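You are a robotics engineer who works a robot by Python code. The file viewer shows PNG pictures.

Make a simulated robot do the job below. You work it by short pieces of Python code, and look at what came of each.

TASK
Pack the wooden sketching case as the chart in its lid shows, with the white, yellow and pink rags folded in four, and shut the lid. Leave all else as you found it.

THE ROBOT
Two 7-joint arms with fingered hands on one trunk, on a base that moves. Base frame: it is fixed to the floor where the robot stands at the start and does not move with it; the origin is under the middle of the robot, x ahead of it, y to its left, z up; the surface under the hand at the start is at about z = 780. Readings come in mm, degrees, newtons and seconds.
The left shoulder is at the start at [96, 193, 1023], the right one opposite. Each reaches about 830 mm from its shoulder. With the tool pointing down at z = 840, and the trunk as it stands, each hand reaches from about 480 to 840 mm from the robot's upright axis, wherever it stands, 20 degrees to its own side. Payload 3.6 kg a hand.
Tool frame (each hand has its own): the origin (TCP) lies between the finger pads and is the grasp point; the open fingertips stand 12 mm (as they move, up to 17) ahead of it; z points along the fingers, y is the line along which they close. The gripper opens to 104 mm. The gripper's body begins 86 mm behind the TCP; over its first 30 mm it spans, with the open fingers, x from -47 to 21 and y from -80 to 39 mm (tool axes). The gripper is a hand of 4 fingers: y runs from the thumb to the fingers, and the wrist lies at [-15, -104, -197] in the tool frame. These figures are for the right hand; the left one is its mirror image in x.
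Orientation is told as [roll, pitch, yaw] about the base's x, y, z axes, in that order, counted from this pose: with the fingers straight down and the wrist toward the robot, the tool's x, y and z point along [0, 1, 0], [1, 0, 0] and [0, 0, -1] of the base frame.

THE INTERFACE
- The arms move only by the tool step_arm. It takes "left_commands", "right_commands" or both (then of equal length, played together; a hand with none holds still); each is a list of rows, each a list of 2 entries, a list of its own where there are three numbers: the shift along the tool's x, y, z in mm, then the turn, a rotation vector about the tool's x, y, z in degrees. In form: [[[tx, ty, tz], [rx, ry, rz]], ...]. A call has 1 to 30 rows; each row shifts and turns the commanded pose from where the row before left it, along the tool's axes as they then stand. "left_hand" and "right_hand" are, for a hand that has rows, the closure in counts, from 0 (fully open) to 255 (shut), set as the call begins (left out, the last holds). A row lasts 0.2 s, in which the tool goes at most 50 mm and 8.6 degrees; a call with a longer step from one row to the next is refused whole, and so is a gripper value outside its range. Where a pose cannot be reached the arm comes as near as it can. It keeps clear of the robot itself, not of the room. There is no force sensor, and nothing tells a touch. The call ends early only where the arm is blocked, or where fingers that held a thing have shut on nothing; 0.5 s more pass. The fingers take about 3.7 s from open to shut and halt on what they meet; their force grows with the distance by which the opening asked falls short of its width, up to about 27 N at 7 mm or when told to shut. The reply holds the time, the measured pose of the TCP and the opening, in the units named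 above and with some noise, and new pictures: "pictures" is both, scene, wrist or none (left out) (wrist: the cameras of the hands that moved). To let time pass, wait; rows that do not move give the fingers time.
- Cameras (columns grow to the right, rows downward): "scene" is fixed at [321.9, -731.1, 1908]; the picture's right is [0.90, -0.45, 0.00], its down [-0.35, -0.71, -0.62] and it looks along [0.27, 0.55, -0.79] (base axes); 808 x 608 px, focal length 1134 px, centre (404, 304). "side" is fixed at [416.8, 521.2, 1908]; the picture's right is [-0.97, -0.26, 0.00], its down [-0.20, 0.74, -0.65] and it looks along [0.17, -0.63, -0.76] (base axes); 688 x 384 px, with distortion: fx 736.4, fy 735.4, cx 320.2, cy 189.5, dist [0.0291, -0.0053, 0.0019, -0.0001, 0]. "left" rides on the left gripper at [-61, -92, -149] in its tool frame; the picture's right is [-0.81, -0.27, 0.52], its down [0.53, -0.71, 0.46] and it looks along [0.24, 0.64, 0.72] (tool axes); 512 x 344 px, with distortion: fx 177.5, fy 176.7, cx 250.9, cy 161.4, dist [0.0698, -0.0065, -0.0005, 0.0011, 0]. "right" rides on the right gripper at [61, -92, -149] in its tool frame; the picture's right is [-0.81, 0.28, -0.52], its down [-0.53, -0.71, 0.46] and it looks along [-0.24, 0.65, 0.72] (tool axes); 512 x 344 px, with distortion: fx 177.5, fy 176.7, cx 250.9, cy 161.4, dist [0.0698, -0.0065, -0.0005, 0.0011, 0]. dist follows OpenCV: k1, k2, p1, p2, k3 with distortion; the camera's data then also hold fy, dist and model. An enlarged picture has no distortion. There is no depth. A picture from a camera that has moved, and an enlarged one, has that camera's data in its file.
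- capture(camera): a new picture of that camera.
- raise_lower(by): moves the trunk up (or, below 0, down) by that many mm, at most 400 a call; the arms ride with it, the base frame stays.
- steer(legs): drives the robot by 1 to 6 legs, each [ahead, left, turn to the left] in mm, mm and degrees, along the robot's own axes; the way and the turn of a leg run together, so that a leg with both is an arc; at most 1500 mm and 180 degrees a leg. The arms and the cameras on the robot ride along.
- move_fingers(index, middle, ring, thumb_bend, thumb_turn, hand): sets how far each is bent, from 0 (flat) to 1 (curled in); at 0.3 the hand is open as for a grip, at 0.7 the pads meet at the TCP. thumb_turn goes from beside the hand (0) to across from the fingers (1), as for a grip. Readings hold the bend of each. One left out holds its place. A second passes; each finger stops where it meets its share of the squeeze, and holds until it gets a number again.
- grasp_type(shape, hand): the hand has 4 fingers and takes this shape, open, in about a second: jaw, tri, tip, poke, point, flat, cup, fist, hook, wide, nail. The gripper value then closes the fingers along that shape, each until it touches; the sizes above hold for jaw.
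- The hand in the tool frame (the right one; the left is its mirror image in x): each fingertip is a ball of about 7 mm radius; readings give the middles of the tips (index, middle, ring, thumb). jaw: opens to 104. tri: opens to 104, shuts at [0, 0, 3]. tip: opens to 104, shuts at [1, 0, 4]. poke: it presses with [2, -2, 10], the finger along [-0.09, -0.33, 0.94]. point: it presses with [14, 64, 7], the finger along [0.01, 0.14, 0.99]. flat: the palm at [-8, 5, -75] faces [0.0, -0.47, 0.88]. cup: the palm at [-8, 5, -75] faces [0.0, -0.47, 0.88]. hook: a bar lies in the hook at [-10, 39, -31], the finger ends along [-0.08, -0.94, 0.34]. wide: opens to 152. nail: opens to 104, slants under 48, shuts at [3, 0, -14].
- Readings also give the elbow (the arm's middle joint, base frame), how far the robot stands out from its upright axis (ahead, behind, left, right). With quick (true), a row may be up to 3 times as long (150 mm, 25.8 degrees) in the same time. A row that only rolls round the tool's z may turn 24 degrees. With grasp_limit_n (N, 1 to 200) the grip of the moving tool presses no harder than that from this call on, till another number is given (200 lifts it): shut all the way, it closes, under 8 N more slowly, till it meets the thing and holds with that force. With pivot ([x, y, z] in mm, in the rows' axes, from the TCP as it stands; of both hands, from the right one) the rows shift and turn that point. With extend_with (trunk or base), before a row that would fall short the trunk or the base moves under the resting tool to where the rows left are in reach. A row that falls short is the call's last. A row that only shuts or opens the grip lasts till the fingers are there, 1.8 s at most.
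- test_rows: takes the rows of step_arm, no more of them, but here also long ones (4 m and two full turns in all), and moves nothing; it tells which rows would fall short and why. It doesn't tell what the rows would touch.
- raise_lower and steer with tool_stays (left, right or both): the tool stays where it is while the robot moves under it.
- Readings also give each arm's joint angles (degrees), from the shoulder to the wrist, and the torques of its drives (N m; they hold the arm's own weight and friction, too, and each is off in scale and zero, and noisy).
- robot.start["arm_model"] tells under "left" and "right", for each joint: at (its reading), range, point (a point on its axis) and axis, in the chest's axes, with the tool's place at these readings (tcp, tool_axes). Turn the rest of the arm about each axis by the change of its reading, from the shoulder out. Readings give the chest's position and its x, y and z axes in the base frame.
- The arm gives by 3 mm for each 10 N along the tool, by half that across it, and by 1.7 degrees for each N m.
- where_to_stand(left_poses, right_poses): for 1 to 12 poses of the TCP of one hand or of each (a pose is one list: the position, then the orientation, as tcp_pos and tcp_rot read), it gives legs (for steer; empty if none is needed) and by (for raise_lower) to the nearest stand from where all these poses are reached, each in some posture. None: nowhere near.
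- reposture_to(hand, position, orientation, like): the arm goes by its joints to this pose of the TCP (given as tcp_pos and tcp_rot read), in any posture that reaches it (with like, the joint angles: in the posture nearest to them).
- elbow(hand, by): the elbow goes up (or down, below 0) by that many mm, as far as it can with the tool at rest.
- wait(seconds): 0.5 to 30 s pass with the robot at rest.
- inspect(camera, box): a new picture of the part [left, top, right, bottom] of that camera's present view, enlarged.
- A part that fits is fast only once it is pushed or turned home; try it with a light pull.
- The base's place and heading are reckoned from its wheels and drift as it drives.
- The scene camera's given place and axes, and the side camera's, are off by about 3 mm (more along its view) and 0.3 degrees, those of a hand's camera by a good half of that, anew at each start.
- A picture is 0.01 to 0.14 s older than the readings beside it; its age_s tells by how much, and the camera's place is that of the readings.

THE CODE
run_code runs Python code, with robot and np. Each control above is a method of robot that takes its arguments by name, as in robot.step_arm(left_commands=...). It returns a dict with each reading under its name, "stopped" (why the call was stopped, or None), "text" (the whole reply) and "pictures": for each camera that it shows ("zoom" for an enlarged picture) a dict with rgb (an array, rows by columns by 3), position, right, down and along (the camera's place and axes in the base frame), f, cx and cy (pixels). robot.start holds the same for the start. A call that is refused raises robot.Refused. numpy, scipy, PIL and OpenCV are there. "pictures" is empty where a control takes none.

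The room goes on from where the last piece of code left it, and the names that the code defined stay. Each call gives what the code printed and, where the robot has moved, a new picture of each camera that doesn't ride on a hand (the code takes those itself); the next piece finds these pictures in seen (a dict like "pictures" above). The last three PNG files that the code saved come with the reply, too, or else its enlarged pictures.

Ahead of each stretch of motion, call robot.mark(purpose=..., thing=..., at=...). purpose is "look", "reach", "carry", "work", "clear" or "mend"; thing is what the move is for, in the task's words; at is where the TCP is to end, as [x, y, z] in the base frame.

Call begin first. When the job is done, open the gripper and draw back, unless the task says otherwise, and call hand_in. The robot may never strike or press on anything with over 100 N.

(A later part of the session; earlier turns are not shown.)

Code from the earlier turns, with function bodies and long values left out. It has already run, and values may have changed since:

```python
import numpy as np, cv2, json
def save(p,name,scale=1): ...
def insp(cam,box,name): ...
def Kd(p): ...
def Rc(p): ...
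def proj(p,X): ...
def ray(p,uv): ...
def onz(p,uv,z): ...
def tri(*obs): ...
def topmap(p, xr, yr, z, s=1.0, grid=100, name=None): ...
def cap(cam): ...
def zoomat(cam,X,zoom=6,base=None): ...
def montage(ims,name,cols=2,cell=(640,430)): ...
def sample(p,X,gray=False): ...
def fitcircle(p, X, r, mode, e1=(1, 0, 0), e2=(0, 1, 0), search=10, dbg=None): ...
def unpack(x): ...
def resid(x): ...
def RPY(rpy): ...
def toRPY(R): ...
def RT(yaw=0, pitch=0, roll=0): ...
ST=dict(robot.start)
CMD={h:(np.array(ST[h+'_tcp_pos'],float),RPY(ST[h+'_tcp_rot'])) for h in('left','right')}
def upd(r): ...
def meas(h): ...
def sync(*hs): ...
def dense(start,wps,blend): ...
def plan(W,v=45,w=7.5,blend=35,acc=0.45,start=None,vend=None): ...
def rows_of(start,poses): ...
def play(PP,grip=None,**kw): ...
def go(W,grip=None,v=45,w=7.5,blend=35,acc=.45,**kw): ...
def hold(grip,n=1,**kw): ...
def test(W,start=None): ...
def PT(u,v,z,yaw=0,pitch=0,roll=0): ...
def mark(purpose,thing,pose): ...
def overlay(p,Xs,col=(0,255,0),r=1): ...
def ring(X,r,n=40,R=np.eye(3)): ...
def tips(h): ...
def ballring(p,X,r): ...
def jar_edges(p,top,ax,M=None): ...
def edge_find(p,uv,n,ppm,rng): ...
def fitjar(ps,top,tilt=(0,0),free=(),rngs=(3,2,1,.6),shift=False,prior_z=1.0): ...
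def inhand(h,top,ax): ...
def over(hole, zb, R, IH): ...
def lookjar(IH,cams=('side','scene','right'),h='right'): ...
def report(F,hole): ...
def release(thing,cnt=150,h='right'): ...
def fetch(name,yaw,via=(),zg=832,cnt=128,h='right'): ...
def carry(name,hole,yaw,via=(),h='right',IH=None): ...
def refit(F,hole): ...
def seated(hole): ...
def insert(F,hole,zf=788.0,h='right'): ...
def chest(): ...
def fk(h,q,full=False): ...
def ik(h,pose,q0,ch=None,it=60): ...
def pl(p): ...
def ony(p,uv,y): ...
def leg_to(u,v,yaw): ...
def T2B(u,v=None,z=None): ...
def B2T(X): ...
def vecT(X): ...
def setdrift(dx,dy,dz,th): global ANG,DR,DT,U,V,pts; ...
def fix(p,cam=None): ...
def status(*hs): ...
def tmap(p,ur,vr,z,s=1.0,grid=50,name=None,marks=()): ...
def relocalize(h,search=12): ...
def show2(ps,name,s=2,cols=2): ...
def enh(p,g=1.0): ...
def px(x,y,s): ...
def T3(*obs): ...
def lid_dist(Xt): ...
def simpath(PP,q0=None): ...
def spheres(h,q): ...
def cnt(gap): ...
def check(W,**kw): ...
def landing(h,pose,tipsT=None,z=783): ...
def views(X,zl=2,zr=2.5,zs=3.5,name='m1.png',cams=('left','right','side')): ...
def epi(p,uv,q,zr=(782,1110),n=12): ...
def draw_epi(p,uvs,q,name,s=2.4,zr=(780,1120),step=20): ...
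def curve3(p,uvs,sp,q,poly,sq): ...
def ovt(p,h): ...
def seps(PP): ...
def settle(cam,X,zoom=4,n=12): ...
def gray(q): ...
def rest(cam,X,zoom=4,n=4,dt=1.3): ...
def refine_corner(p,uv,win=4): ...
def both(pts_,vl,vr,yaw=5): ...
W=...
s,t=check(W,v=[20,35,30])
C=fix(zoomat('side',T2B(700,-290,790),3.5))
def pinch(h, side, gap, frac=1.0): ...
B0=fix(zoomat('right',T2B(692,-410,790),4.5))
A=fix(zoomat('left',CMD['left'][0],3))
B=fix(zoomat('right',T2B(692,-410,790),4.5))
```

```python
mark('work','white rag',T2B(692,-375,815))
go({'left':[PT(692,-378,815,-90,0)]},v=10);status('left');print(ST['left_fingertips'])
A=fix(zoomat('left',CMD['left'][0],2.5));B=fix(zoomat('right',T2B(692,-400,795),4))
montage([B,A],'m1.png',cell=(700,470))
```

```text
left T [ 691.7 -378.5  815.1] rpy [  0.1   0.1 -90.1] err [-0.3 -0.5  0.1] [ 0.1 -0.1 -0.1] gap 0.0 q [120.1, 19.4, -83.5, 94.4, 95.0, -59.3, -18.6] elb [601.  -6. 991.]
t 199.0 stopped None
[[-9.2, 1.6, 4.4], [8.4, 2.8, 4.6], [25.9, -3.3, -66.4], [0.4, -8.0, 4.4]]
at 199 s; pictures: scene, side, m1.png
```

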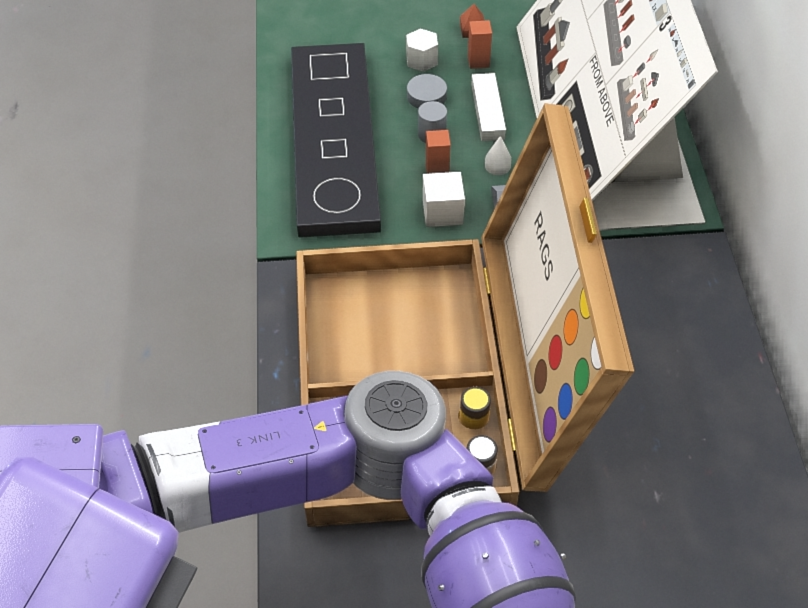

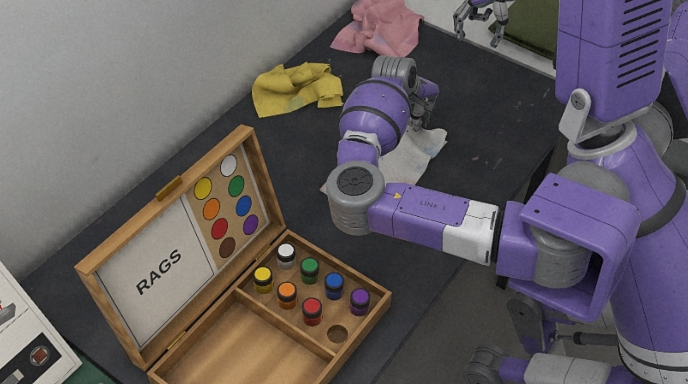

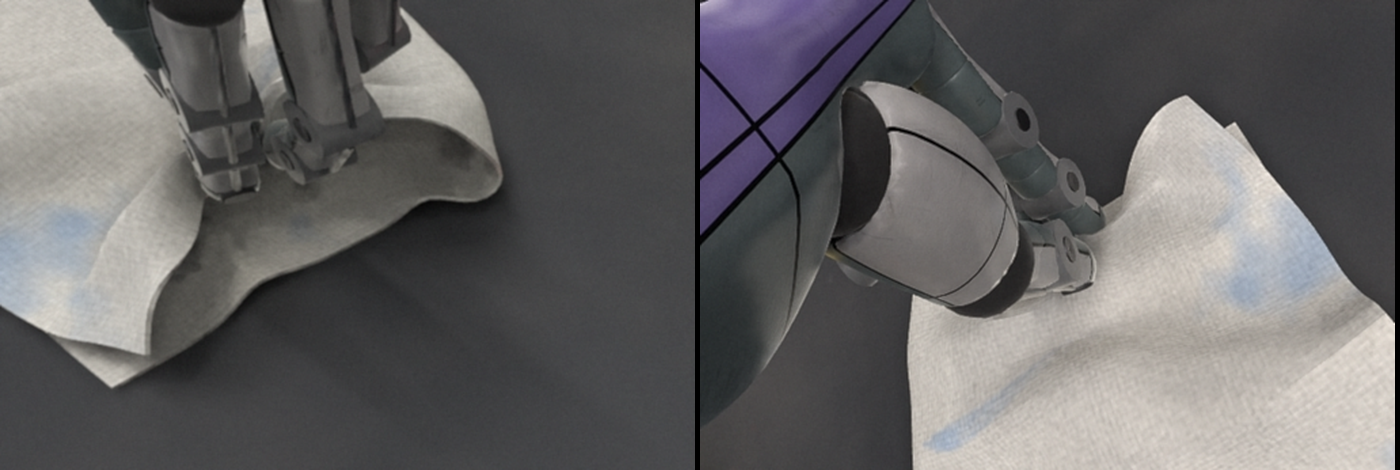

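```python
mark('mend','white rag',T2B(692,-420,797))
go({'left':[PT(692,-405,806,-90,0),PT(692,-420,797,-90,0)]},v=10,blend=8)
A0=fix(zoomat('left',CMD['left'][0],2));B0=fix(zoomat('right',T2B(692,-400,795),3))
montage([B0,A0,tmap(A0,(570,850),(-480,-280),783,1.7),tmap(B0,(570,850),(-480,-280),783,1.7)],'m1.png',cell=(700,470));status('left')
```

```text
left T [ 691.9 -420.6  797.1] rpy [  0.    0.1 -90.1] err [-0.1 -0.6  0.1] [ 0.1 -0.  -0.1] gap 0.0 q [119.1, 12.1, -85.5, 88.3, 92.9, -57.1, -17.5] elb [607. -45. 985.]
t 200.6 stopped None
at 201 s; pictures: scene, side, m1.png
```

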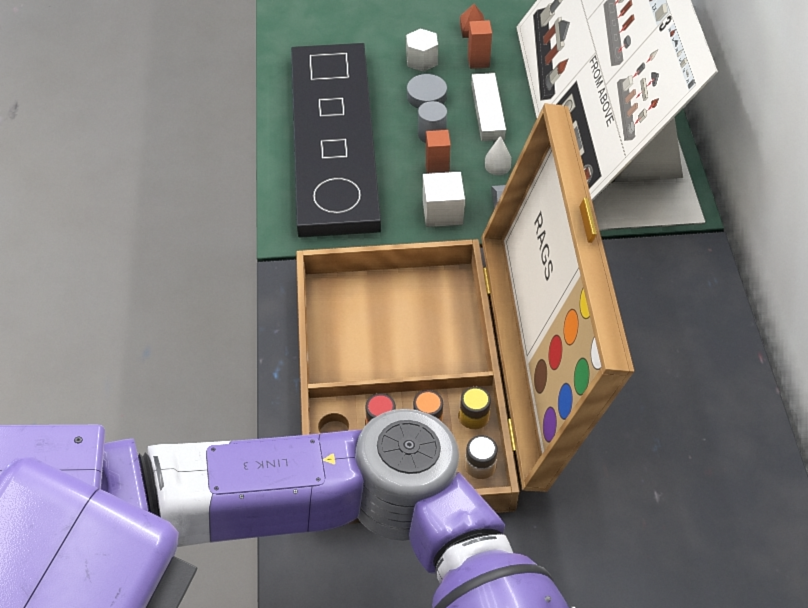

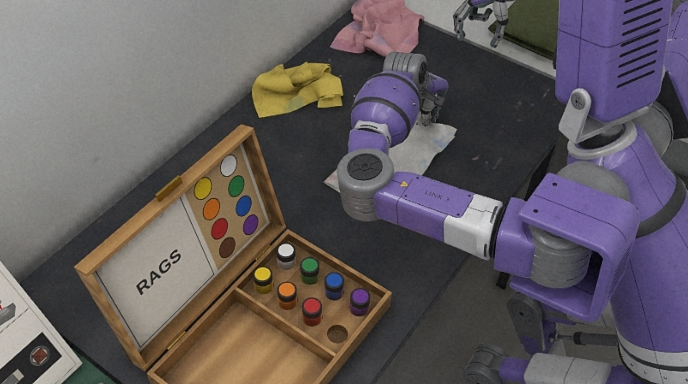

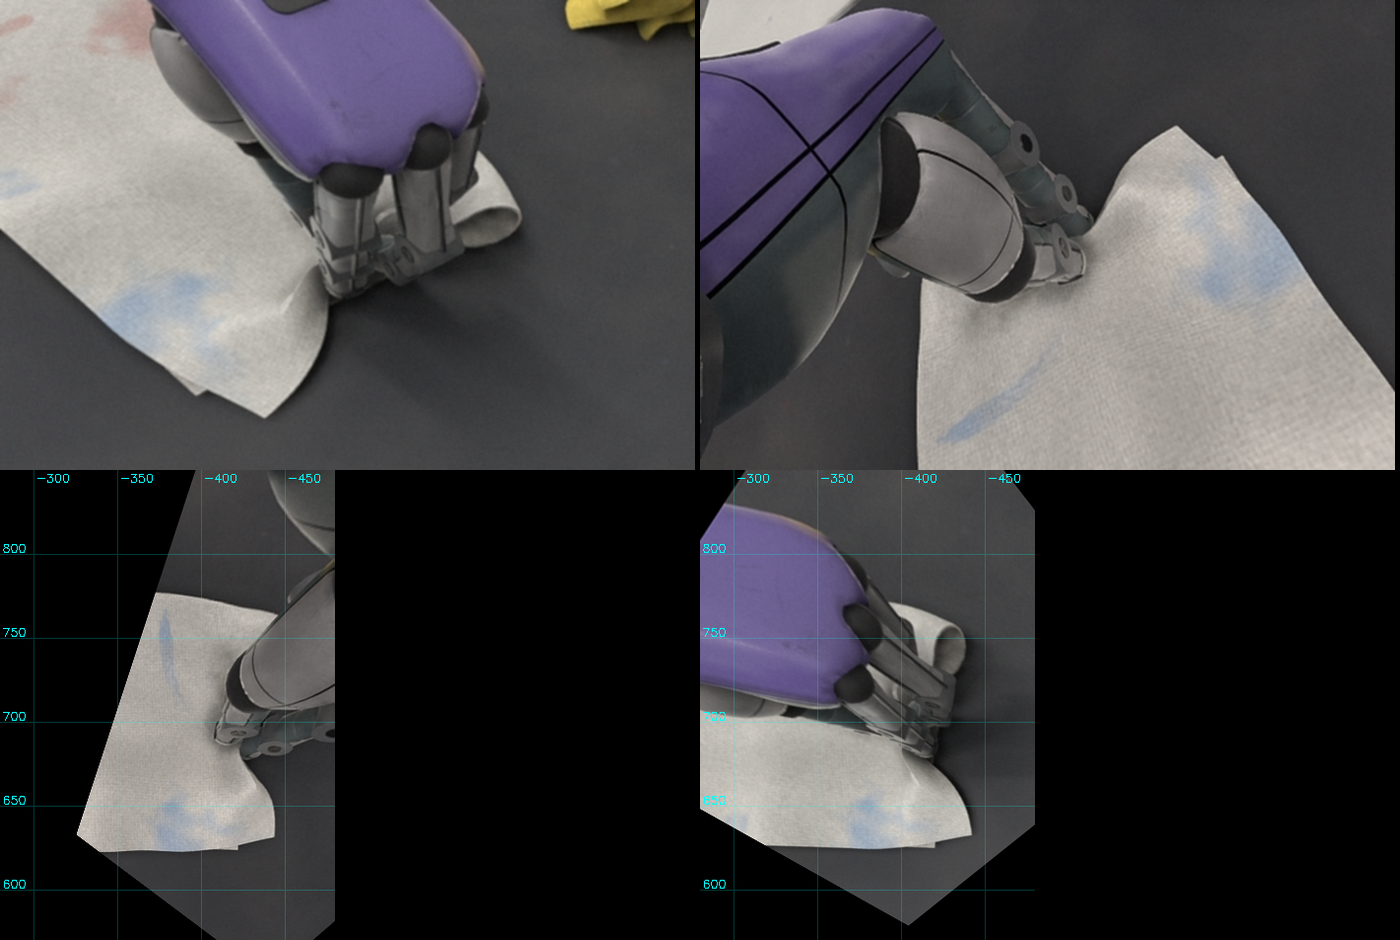

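```python
go({'left':[PT(692,-410,799,-90,0)]},v=8)
hold({'left':cnt(46)})
W={'left':[PT(692,-412,845,-90,0),PT(695,-280,865,-90,0),PT(695,-165,845,-90,0)]}
s,t=check(W,v=[20,35,30]);assert t.startswith('every') and 'short' not in t and s['arms']>20 and s['lid']>10
mark('reach','white rag',T2B(695,-160,792))
go(W,v=[20,35,30]);status('left')
A=fix(zoomat('left',T2B(700,-170,790),1.2));B=fix(zoomat('right',T2B(700,-320,790),2.2));C=fix(zoomat('side',T2B(700,-290,790),3.5))
montage([tmap(p,(570,850),(-480,-80),785,1.7) for p in(A,B,C)]+[C],'m1.png',cell=(680,476))
montage([A,B],'m2.png',cell=(768,516))
```

```text
{'ik': 0, 'lid': 62, 'arms': 131, 'wall': 314, 'q': {'left': array([118.,  52., -75., 105., 110., -70., -40.])}, 'elb': {'left': array([511., 145., 998.])}} every row is in reach
left T [ 695.  -164.9  845. ] rpy [  0.1  -0.  -90.1] err [-0.   0.1  0. ] [-0.  -0.1 -0.1] gap 46.0 q [118.2, 51.8, -75.4, 104.8, 110.2, -69.9, -40.7] elb [511. 145. 999.]
t 205.8 stopped None
at 206 s; pictures: scene, side, m1.png, m2.png
```

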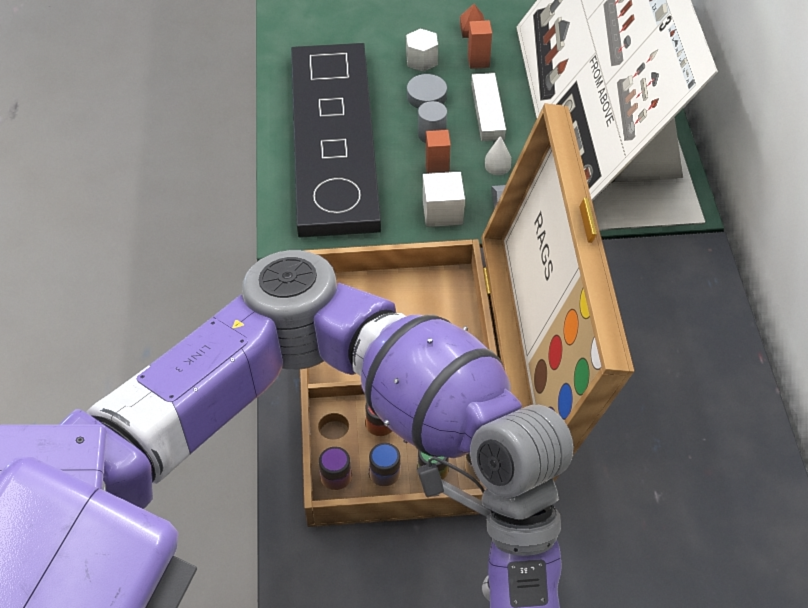

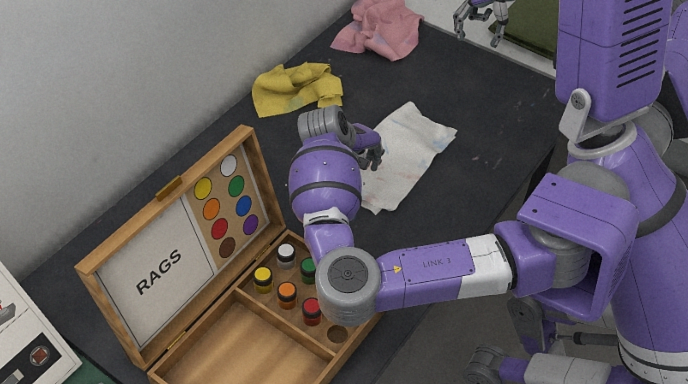

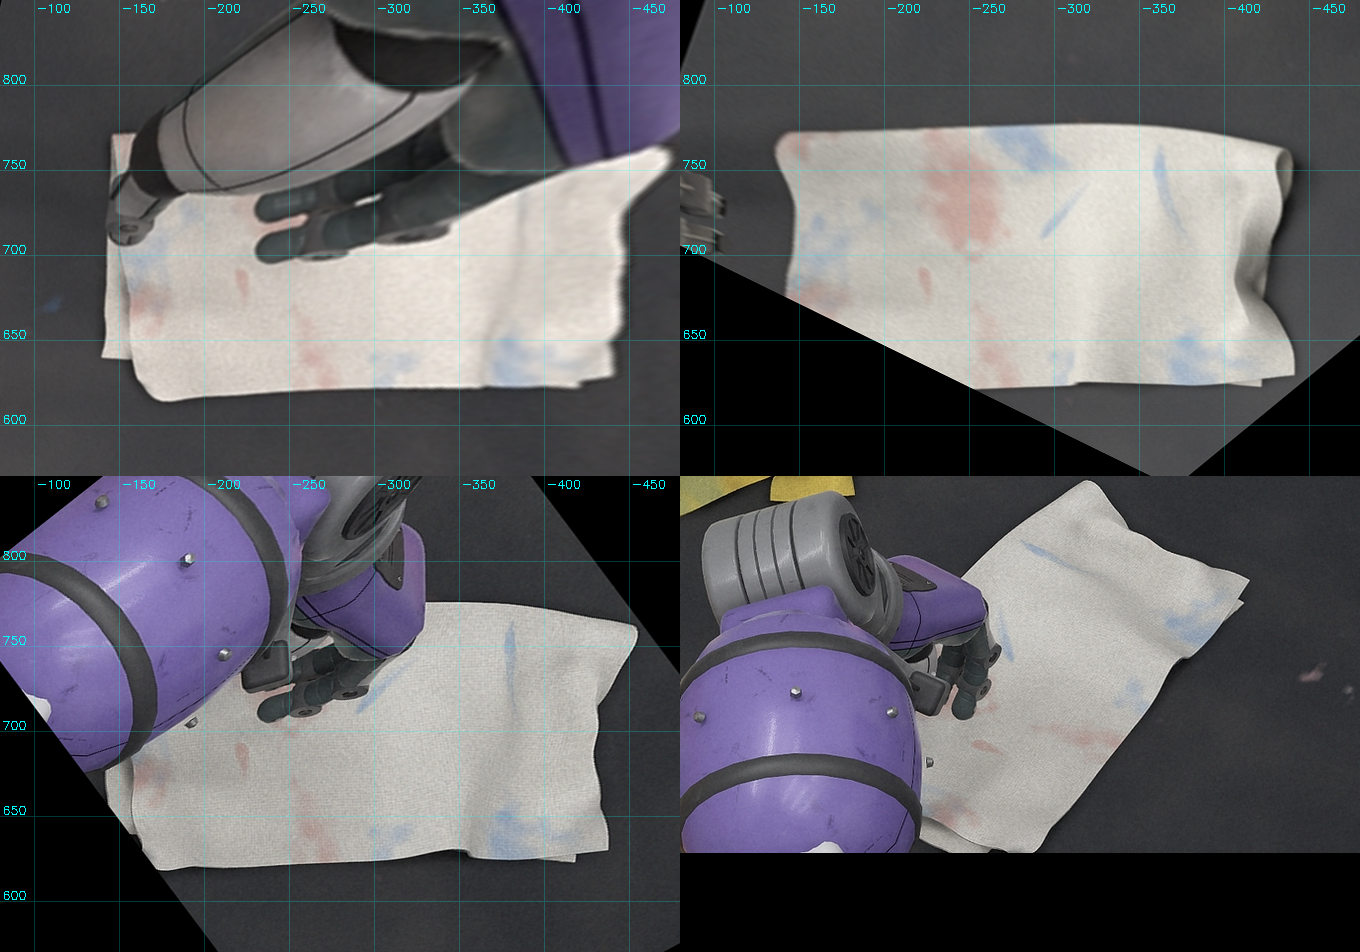

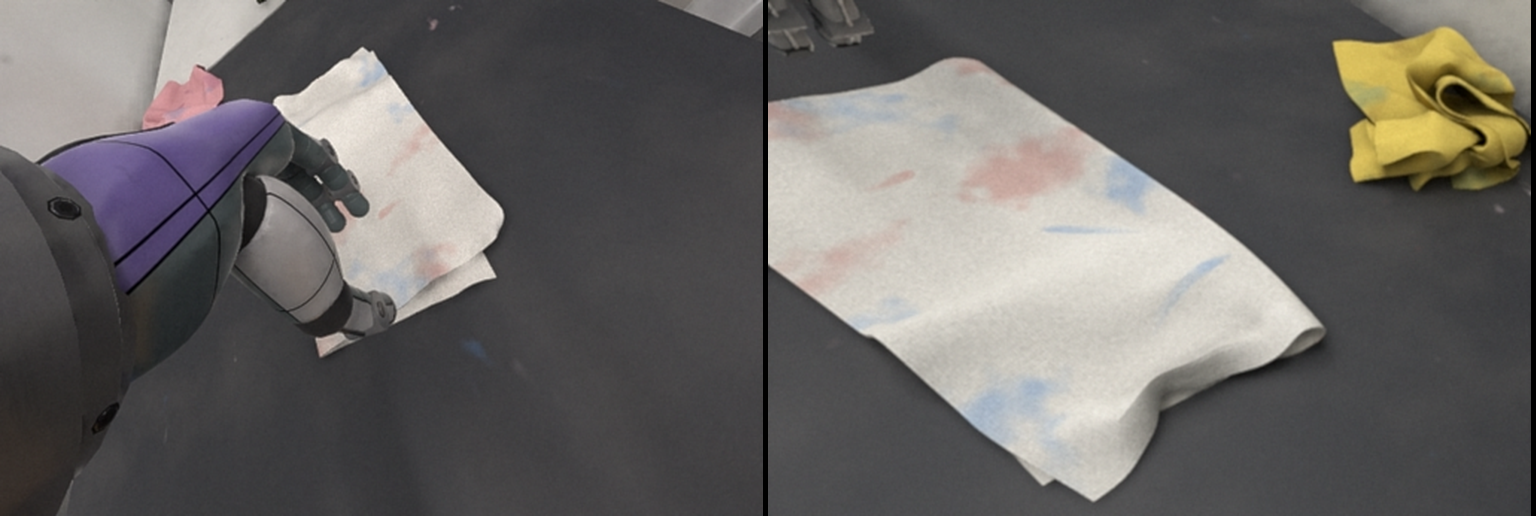

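```python
q0=np.array(ST['left_joint torques'])
go({'left':[PT(692,-176,812,-90,-1),PT(692,-176,789.5,-90,-1)]},v=[20,9],blend=6);status('left');print(B2T(tips('left')).round(1),np.array(ST['left_joint torques'])-q0)
A0=fix(zoomat('left',CMD['left'][0],3))
pinch('left',+1,46,.6);status('left');print(ST['left_fingertips'])
A=fix(zoomat('left',CMD['left'][0],3));B=fix(zoomat('right',CMD['left'][0],6));D=fix(zoomat('side',CMD['left'][0],6))
montage([A0,A,B,D],'m1.png',cell=(700,470))
```

```text
left T [ 691.9 -176.3  792.7] rpy [  0.   -1.  -90.1] err [-0.1 -0.3  3.2] [-0.   0.  -0.1] gap 46.4 q [113.3, 51.3, -78.9, 105.3, 106.8, -63.1, -42.7] elb [510. 144. 978.]
t 207.4 stopped None
[[ 683.  -206.4  789.5]
 [ 700.3 -205.8  789. ]
 [ 716.9 -168.   848.9]
 [ 691.9 -144.9  789.6]] [-3.48  1.1  -2.31  0.67 -0.66 -0.13 -0.05]
left T [ 693.  -189.6  793.2] rpy [  0.2  -0.9 -90. ] err [1.  0.2 3.7] [ 0.  -0.2 -0. ] gap 0.0 q [113.5, 49.4, -79.0, 105.3, 105.4, -62.7, -40.6] elb [518. 136. 977.]
t 209.9 stopped None
[[-10.7, 1.4, 3.8], [6.6, 2.8, 4.2], [25.2, -6.6, -57.7], [-1.2, -12.0, 3.6]]
at 212 s; pictures: scene, side, m1.png
```

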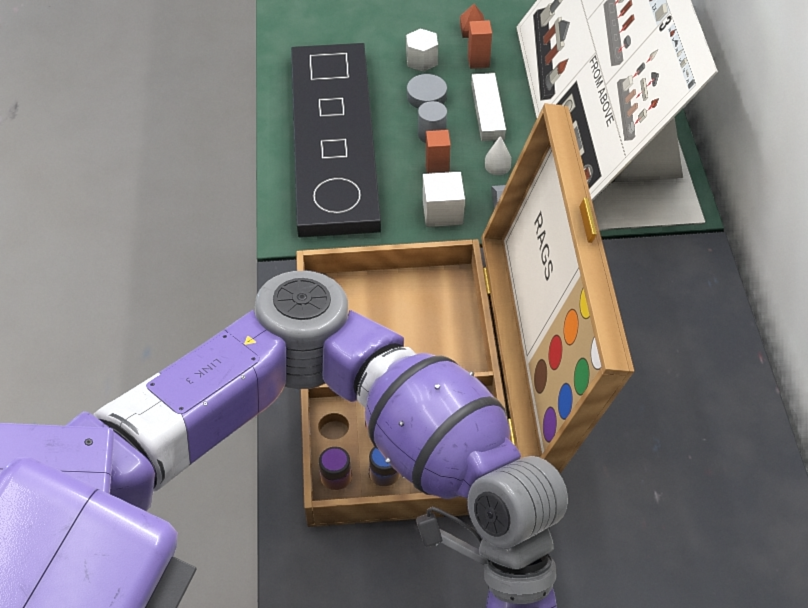

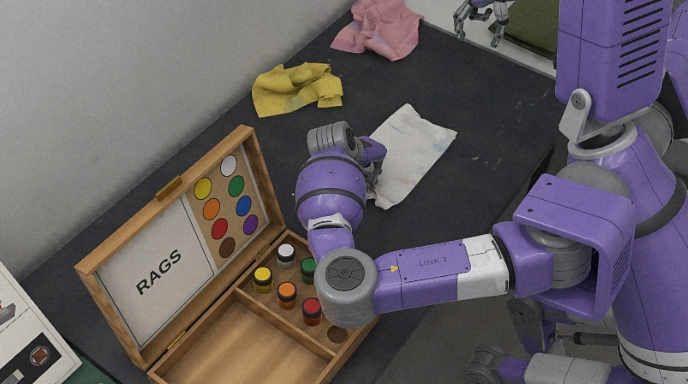

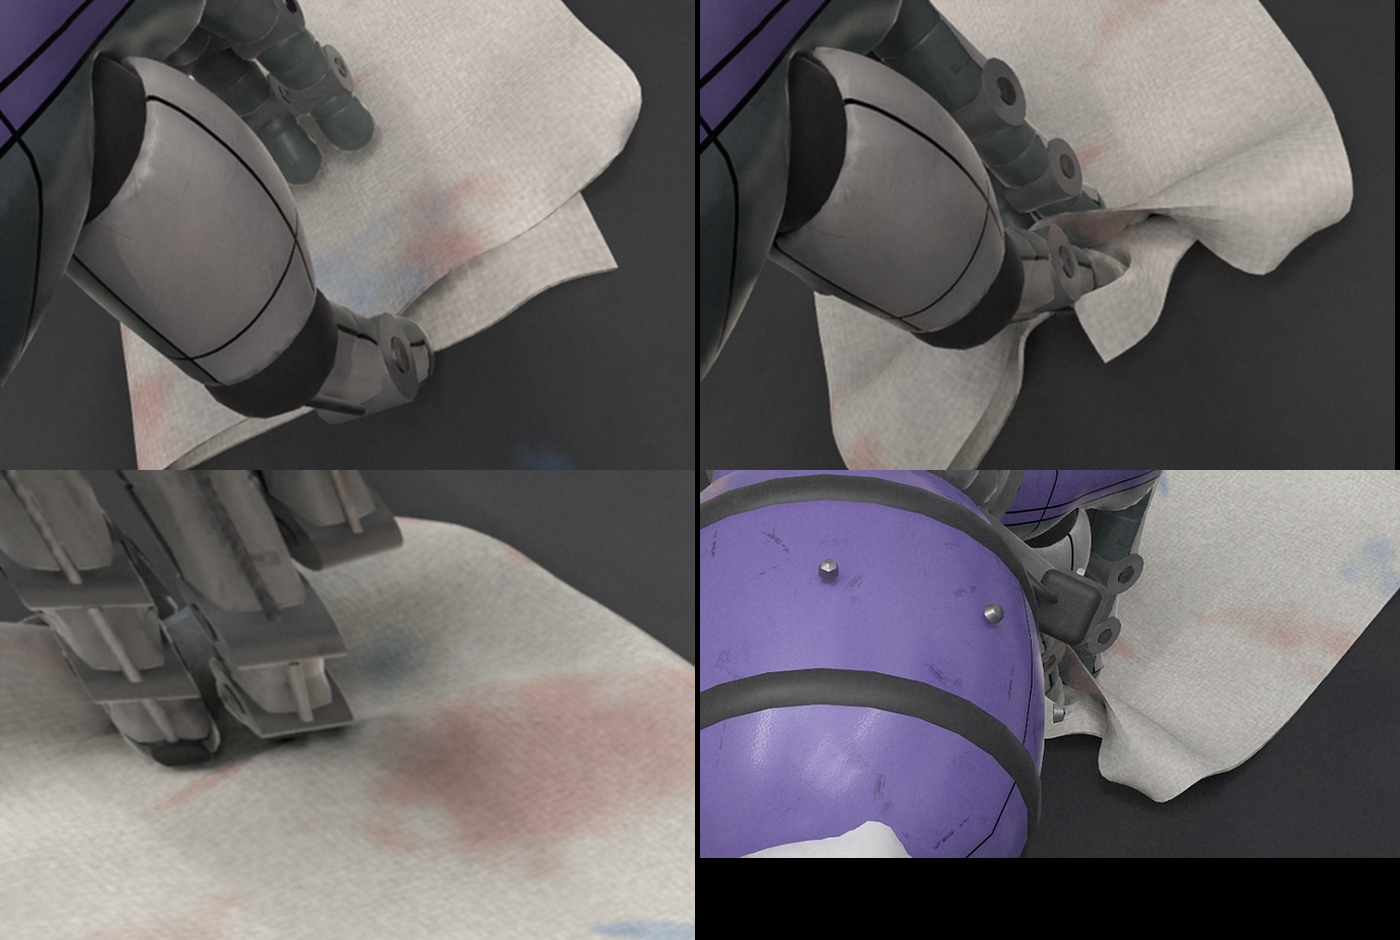

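```python
mark('work','white rag',T2B(695,-382,808))
W={'left':[PT(692,-190,825,-90,-1),PT(694,-225,875,-90,-3),PT(696,-280,895,-90,-5)]}
go(W,v=[12,18,18],blend=25);status('left');print(ST['left_fingertips'])
A=fix(zoomat('left',CMD['left'][0]-[0,0,40],1.6));B=fix(zoomat('right',CMD['left'][0]-[0,0,60],3));D=fix(zoomat('side',CMD['left'][0]-[0,0,50],5))
montage([A,B,D],'m1.png',cell=(700,470))
```

```text
left T [ 696.2 -280.3  895.1] rpy [ -0.1  -4.8 -90. ] err [ 0.2 -0.3  0.1] [ 0.2  0.  -0. ] gap 0.0 q [123.5, 36.5, -74.7, 101.7, 108.5, -65.8, -27.1] elb [ 565.   80. 1015.]
t 214.5 stopped None
[[-9.1, 1.6, 4.1], [7.5, 1.9, 3.3], [27.1, -4.1, -65.5], [0.2, -12.4, 3.9]]
at 217 s; pictures: scene, side, m1.png
```

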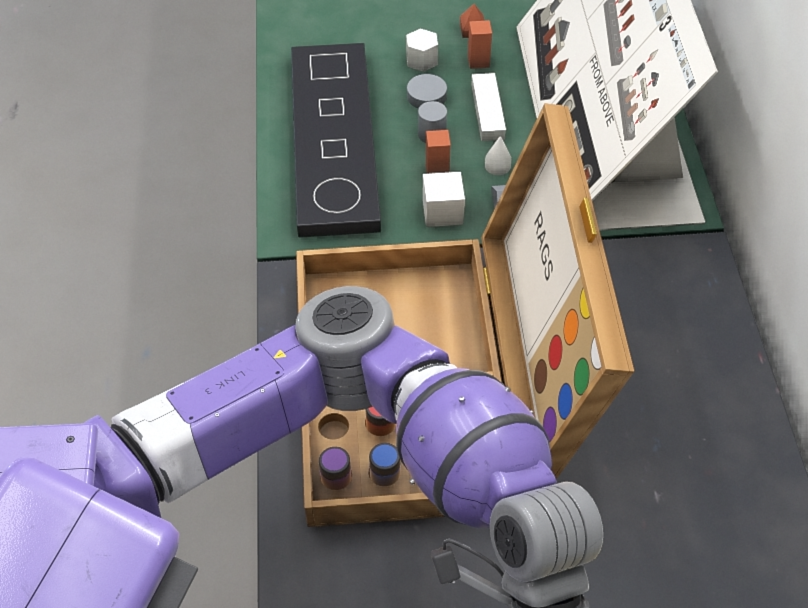

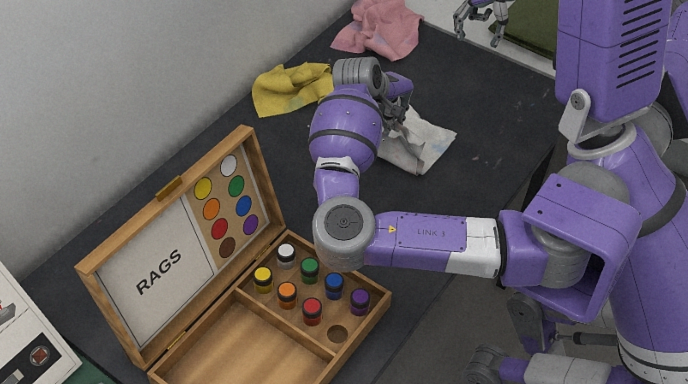

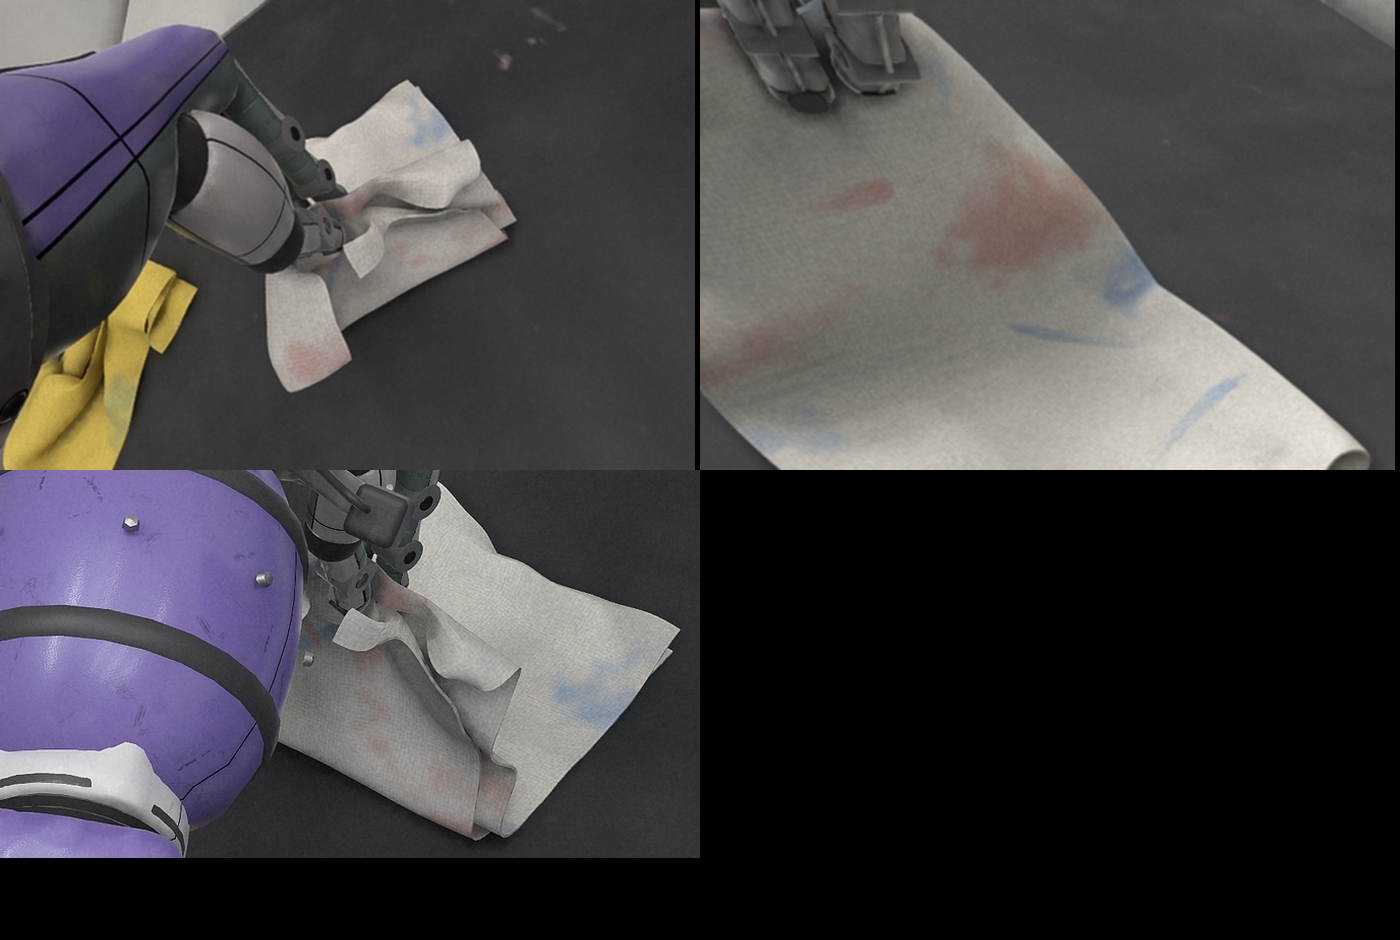

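```python
for pit in(25,18,10):
    W={'left':[PT(697,-335,865,-90,pit*.5),PT(697,-380,812,-90,pit)]};s,t=check(W,v=16)
    if s['ik']<1 and t.startswith('every'): break
go(W,v=16,blend=25);status('left')
A=fix(zoomat('left',CMD['left'][0]-[0,0,10],1.6));B=fix(zoomat('right',CMD['left'][0]-[0,0,10],3));D=fix(zoomat('side',CMD['left'][0]-[0,0,10],5))
montage([A,B,D,tmap(B,(570,850),(-480,-200),785,1.7)],'m1.png',cell=(700,476))
```

```text
{'ik': 0, 'lid': 90, 'arms': 139, 'wall': 312, 'q': {'left': array([130.,   3., -92.,  78.,  96., -77., -15.])}, 'elb': {'left': array([ 611.,  -97., 1038.])}} every row is in reach
left T [ 696.4 -379.8  811.9] rpy [  0.  25. -90.] err [-0.6  0.2 -0.1] [ 0. -0. -0.] gap 0.0 q [130.4, 2.6, -92.6, 78.4, 97.1, -76.8, -15.0] elb [ 611.  -97. 1041.]
t 220.9 stopped None
at 224 s; pictures: scene, side, m1.png
```

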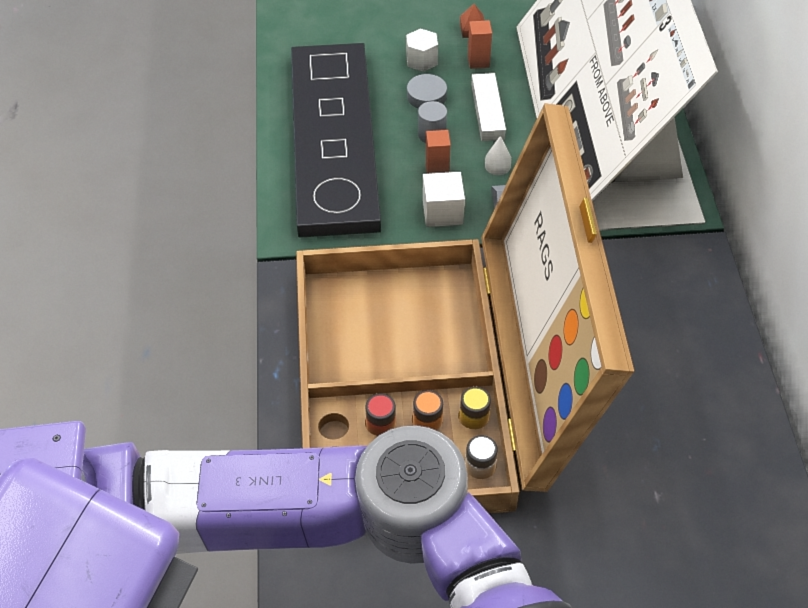

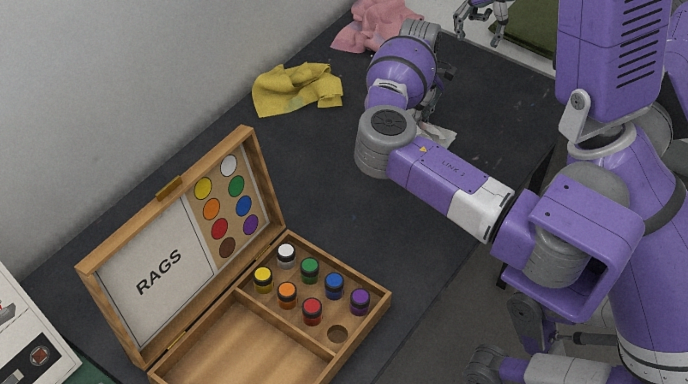

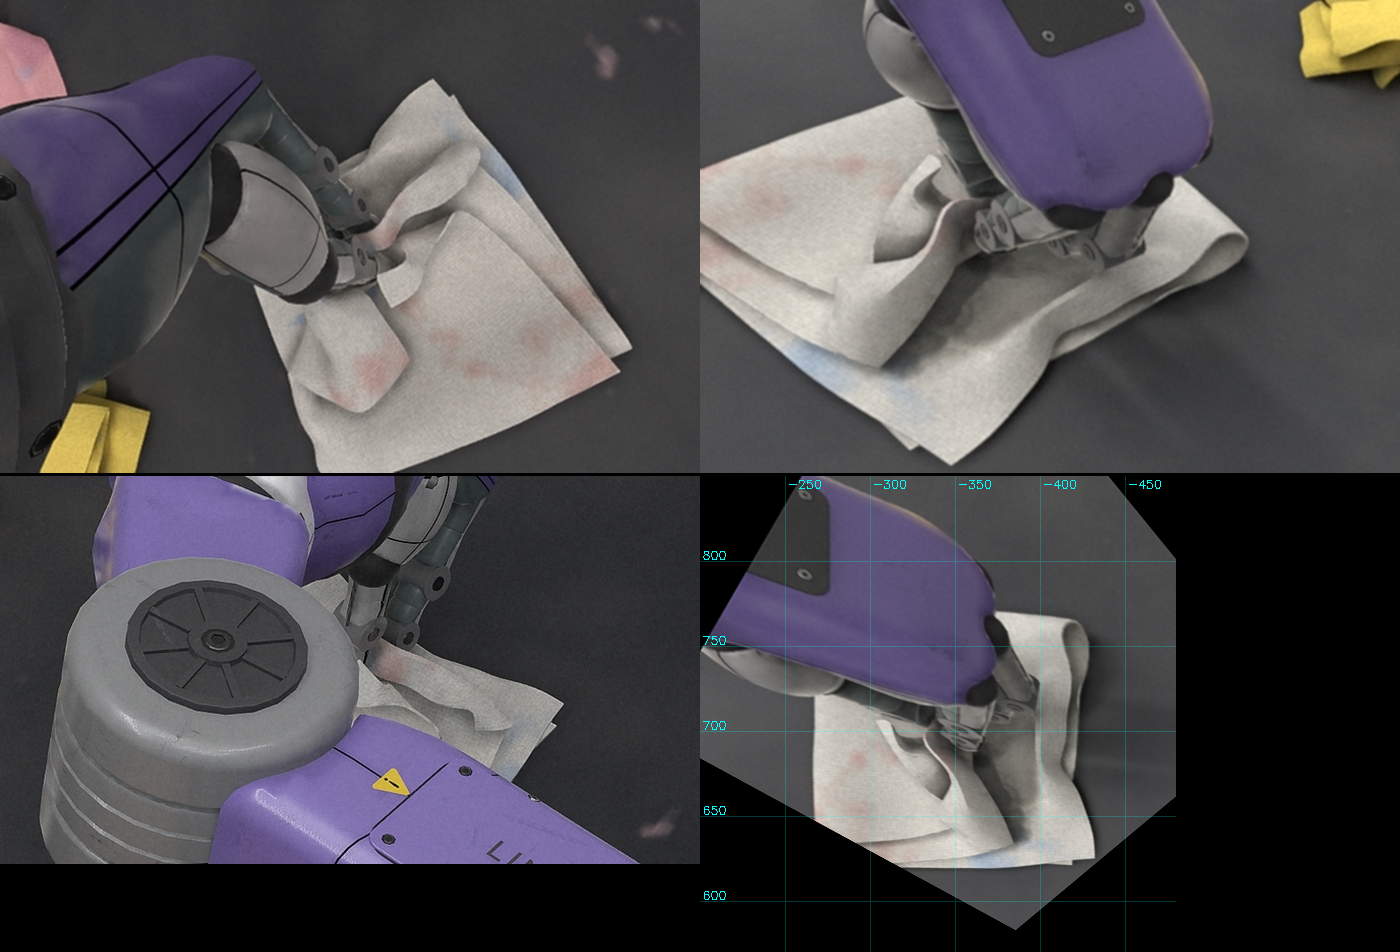

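```python
mark('clear','white rag',T2B(697,-400,850))
go({'left':[PT(696,-388,813,-90,22)]},v=8)
p,R=CMD['left']
play({'left':[PT(696,-388-1.5*i,813+2.5*i,-90,22-1.5*i) for i in range(1,11)]},{'left':cnt(60)})
go({'left':[PT(696,-400,860,-90,5)]},v=15);status('left')
A=fix(zoomat('left',T2B(696,-370,790),1.6));B=fix(zoomat('right',T2B(696,-370,790),3));D=fix(zoomat('side',T2B(696,-370,790),5))
montage([A,B,D,tmap(B,(570,850),(-480,-200),785,1.7)],'m1.png',cell=(700,476))
```

```text
left T [ 696.2 -400.2  859.8] rpy [  0.2   5.1 -90. ] err [ 0.2 -0.2 -0.2] [ 0.  -0.2 -0. ] gap 60.1 q [127.5, 12.1, -83.4, 87.4, 98.8, -65.9, -16.2] elb [ 610.  -45. 1031.]
t 229.1 stopped None
at 229 s; pictures: scene, side, m1.png
```

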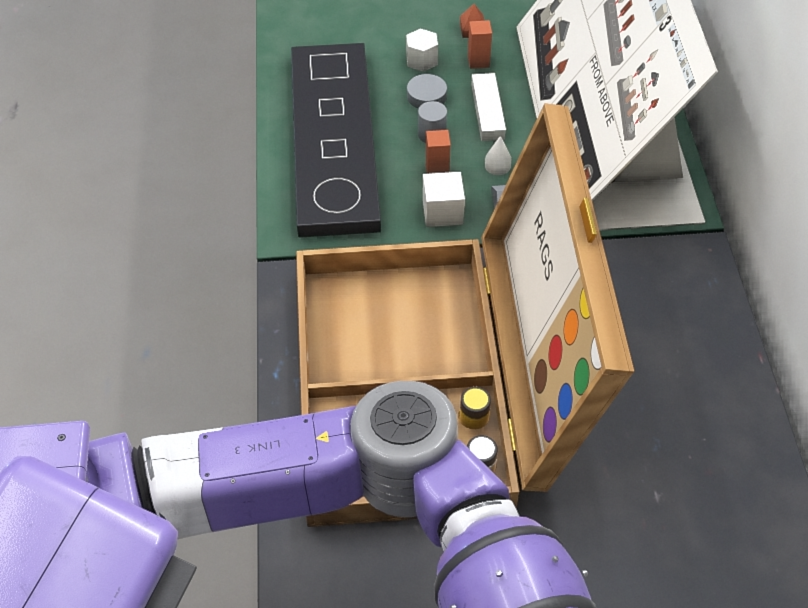

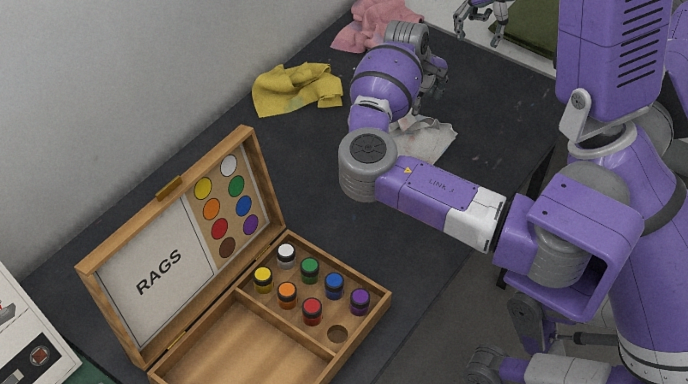

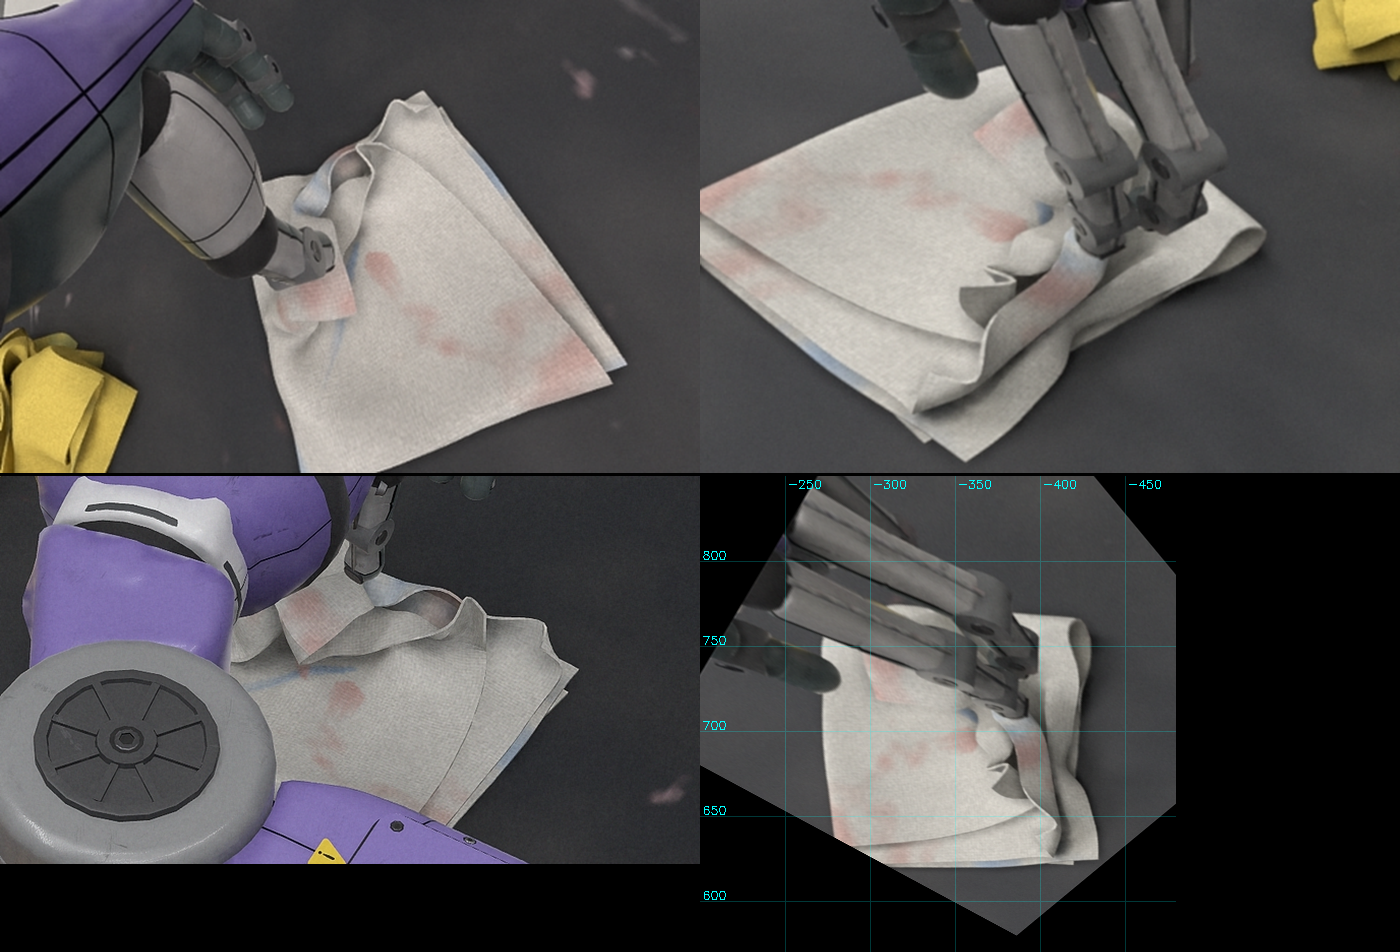

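```python
A=fix(zoomat('left',T2B(700,-370,795),2.4));B=fix(zoomat('right',T2B(700,-375,795),4.5));C=fix(zoomat('side',T2B(696,-380,795),6))
save(enh(A),'m1.png',2);save(enh(B),'m2.png',2);save(enh(C),'m3.png',1.5)
```

```text
at 229 s; pictures: m1.png, m2.png, m3.png
```

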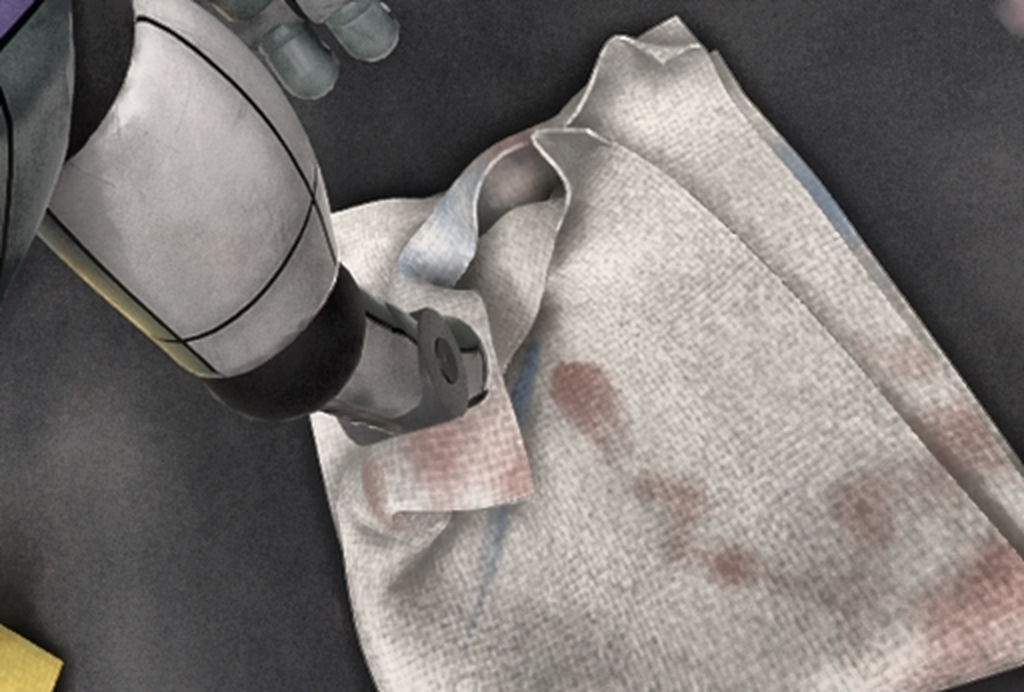

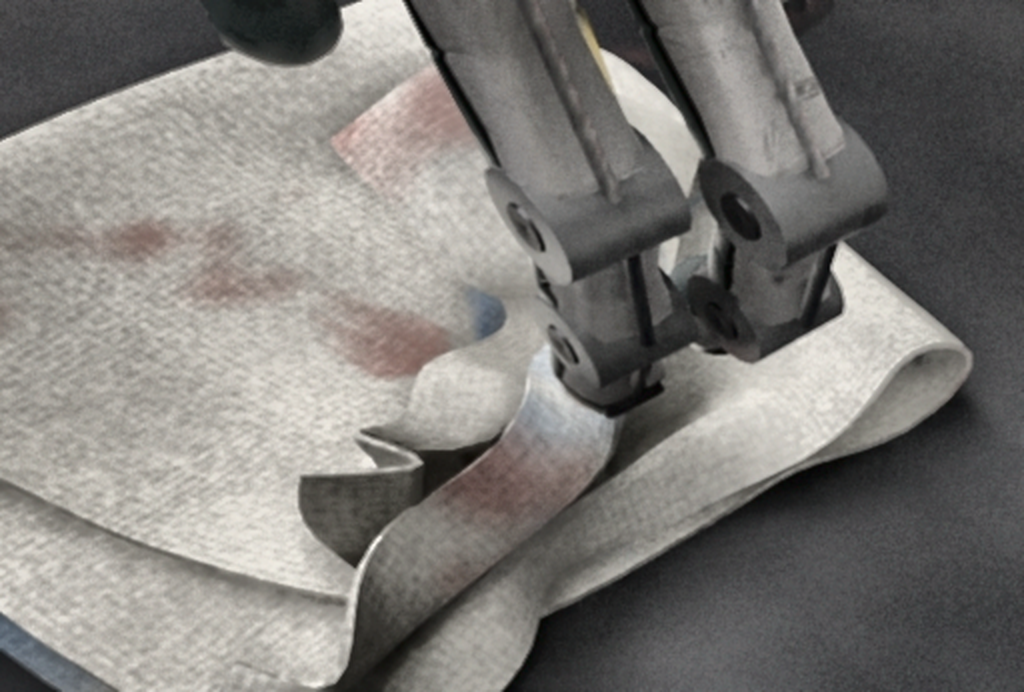

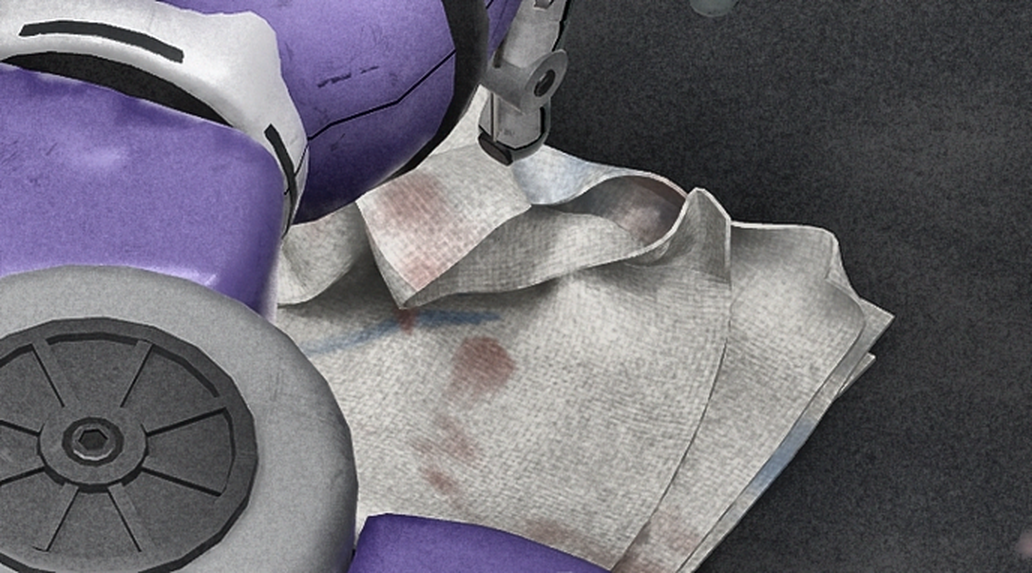

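```python
print('far corner');T3((A,px(531,497,2)),(B,px(332,140,2)),(C,px(403,307,1.5)))
print('fold start');T3((A,px(393,513,2)),(C,px(357,203,1.5)))
print('kink');T3((A,px(478,292,2)),(C,px(532,206,1.5)))
print('outer corner');T3((A,px(595,131,2)),(B,px(302,477,2)),(C,px(730,220,1.5)))
print('outer bend');T3((A,px(535,135,2)),(B,px(418,465,2)),(C,px(698,189,1.5)))
print('inner corner');T3((A,px(663,62,2)),(C,px(830,280,1.5)))
print('red spot on top');T3((A,px(735,566,2)),(B,px(145,238,2)),(C,px(438,480,1.5)))
print('low corner');T3((A,px(677,16,2)),(C,px(894,317,1.5)))
print('blue');T3((A,px(400,270,2)),(C,px(512,170,1.5)))
```

```text
far corner
[ 706.3 -337.8  814.4] [2.2, 1.1, 1.7]
fold start
[ 729.  -346.4  828.5] [1.5, 1.5]
kink
[ 699.8 -382.9  814.1] [0.9, 0.9]
outer corner
[ 657.1 -401.   820.3] [1.8, 0.7, 1.1]
outer bend
[ 669.7 -408.   818.3] [1.3, 0.3, 1.0]
inner corner
[ 634.7 -413.2  805.2] [1.1, 1.1]
red spot on top
[ 679.8 -314.7  790.4] [1.9, 0.8, 1.2]
low corner
[ 624.6 -432.1  783.9] [1.3, 1.3]
blue
[ 718.3 -401.4  802.7] [1.7, 1.7]
at 229 s; pictures: none, as the robot has not moved
```

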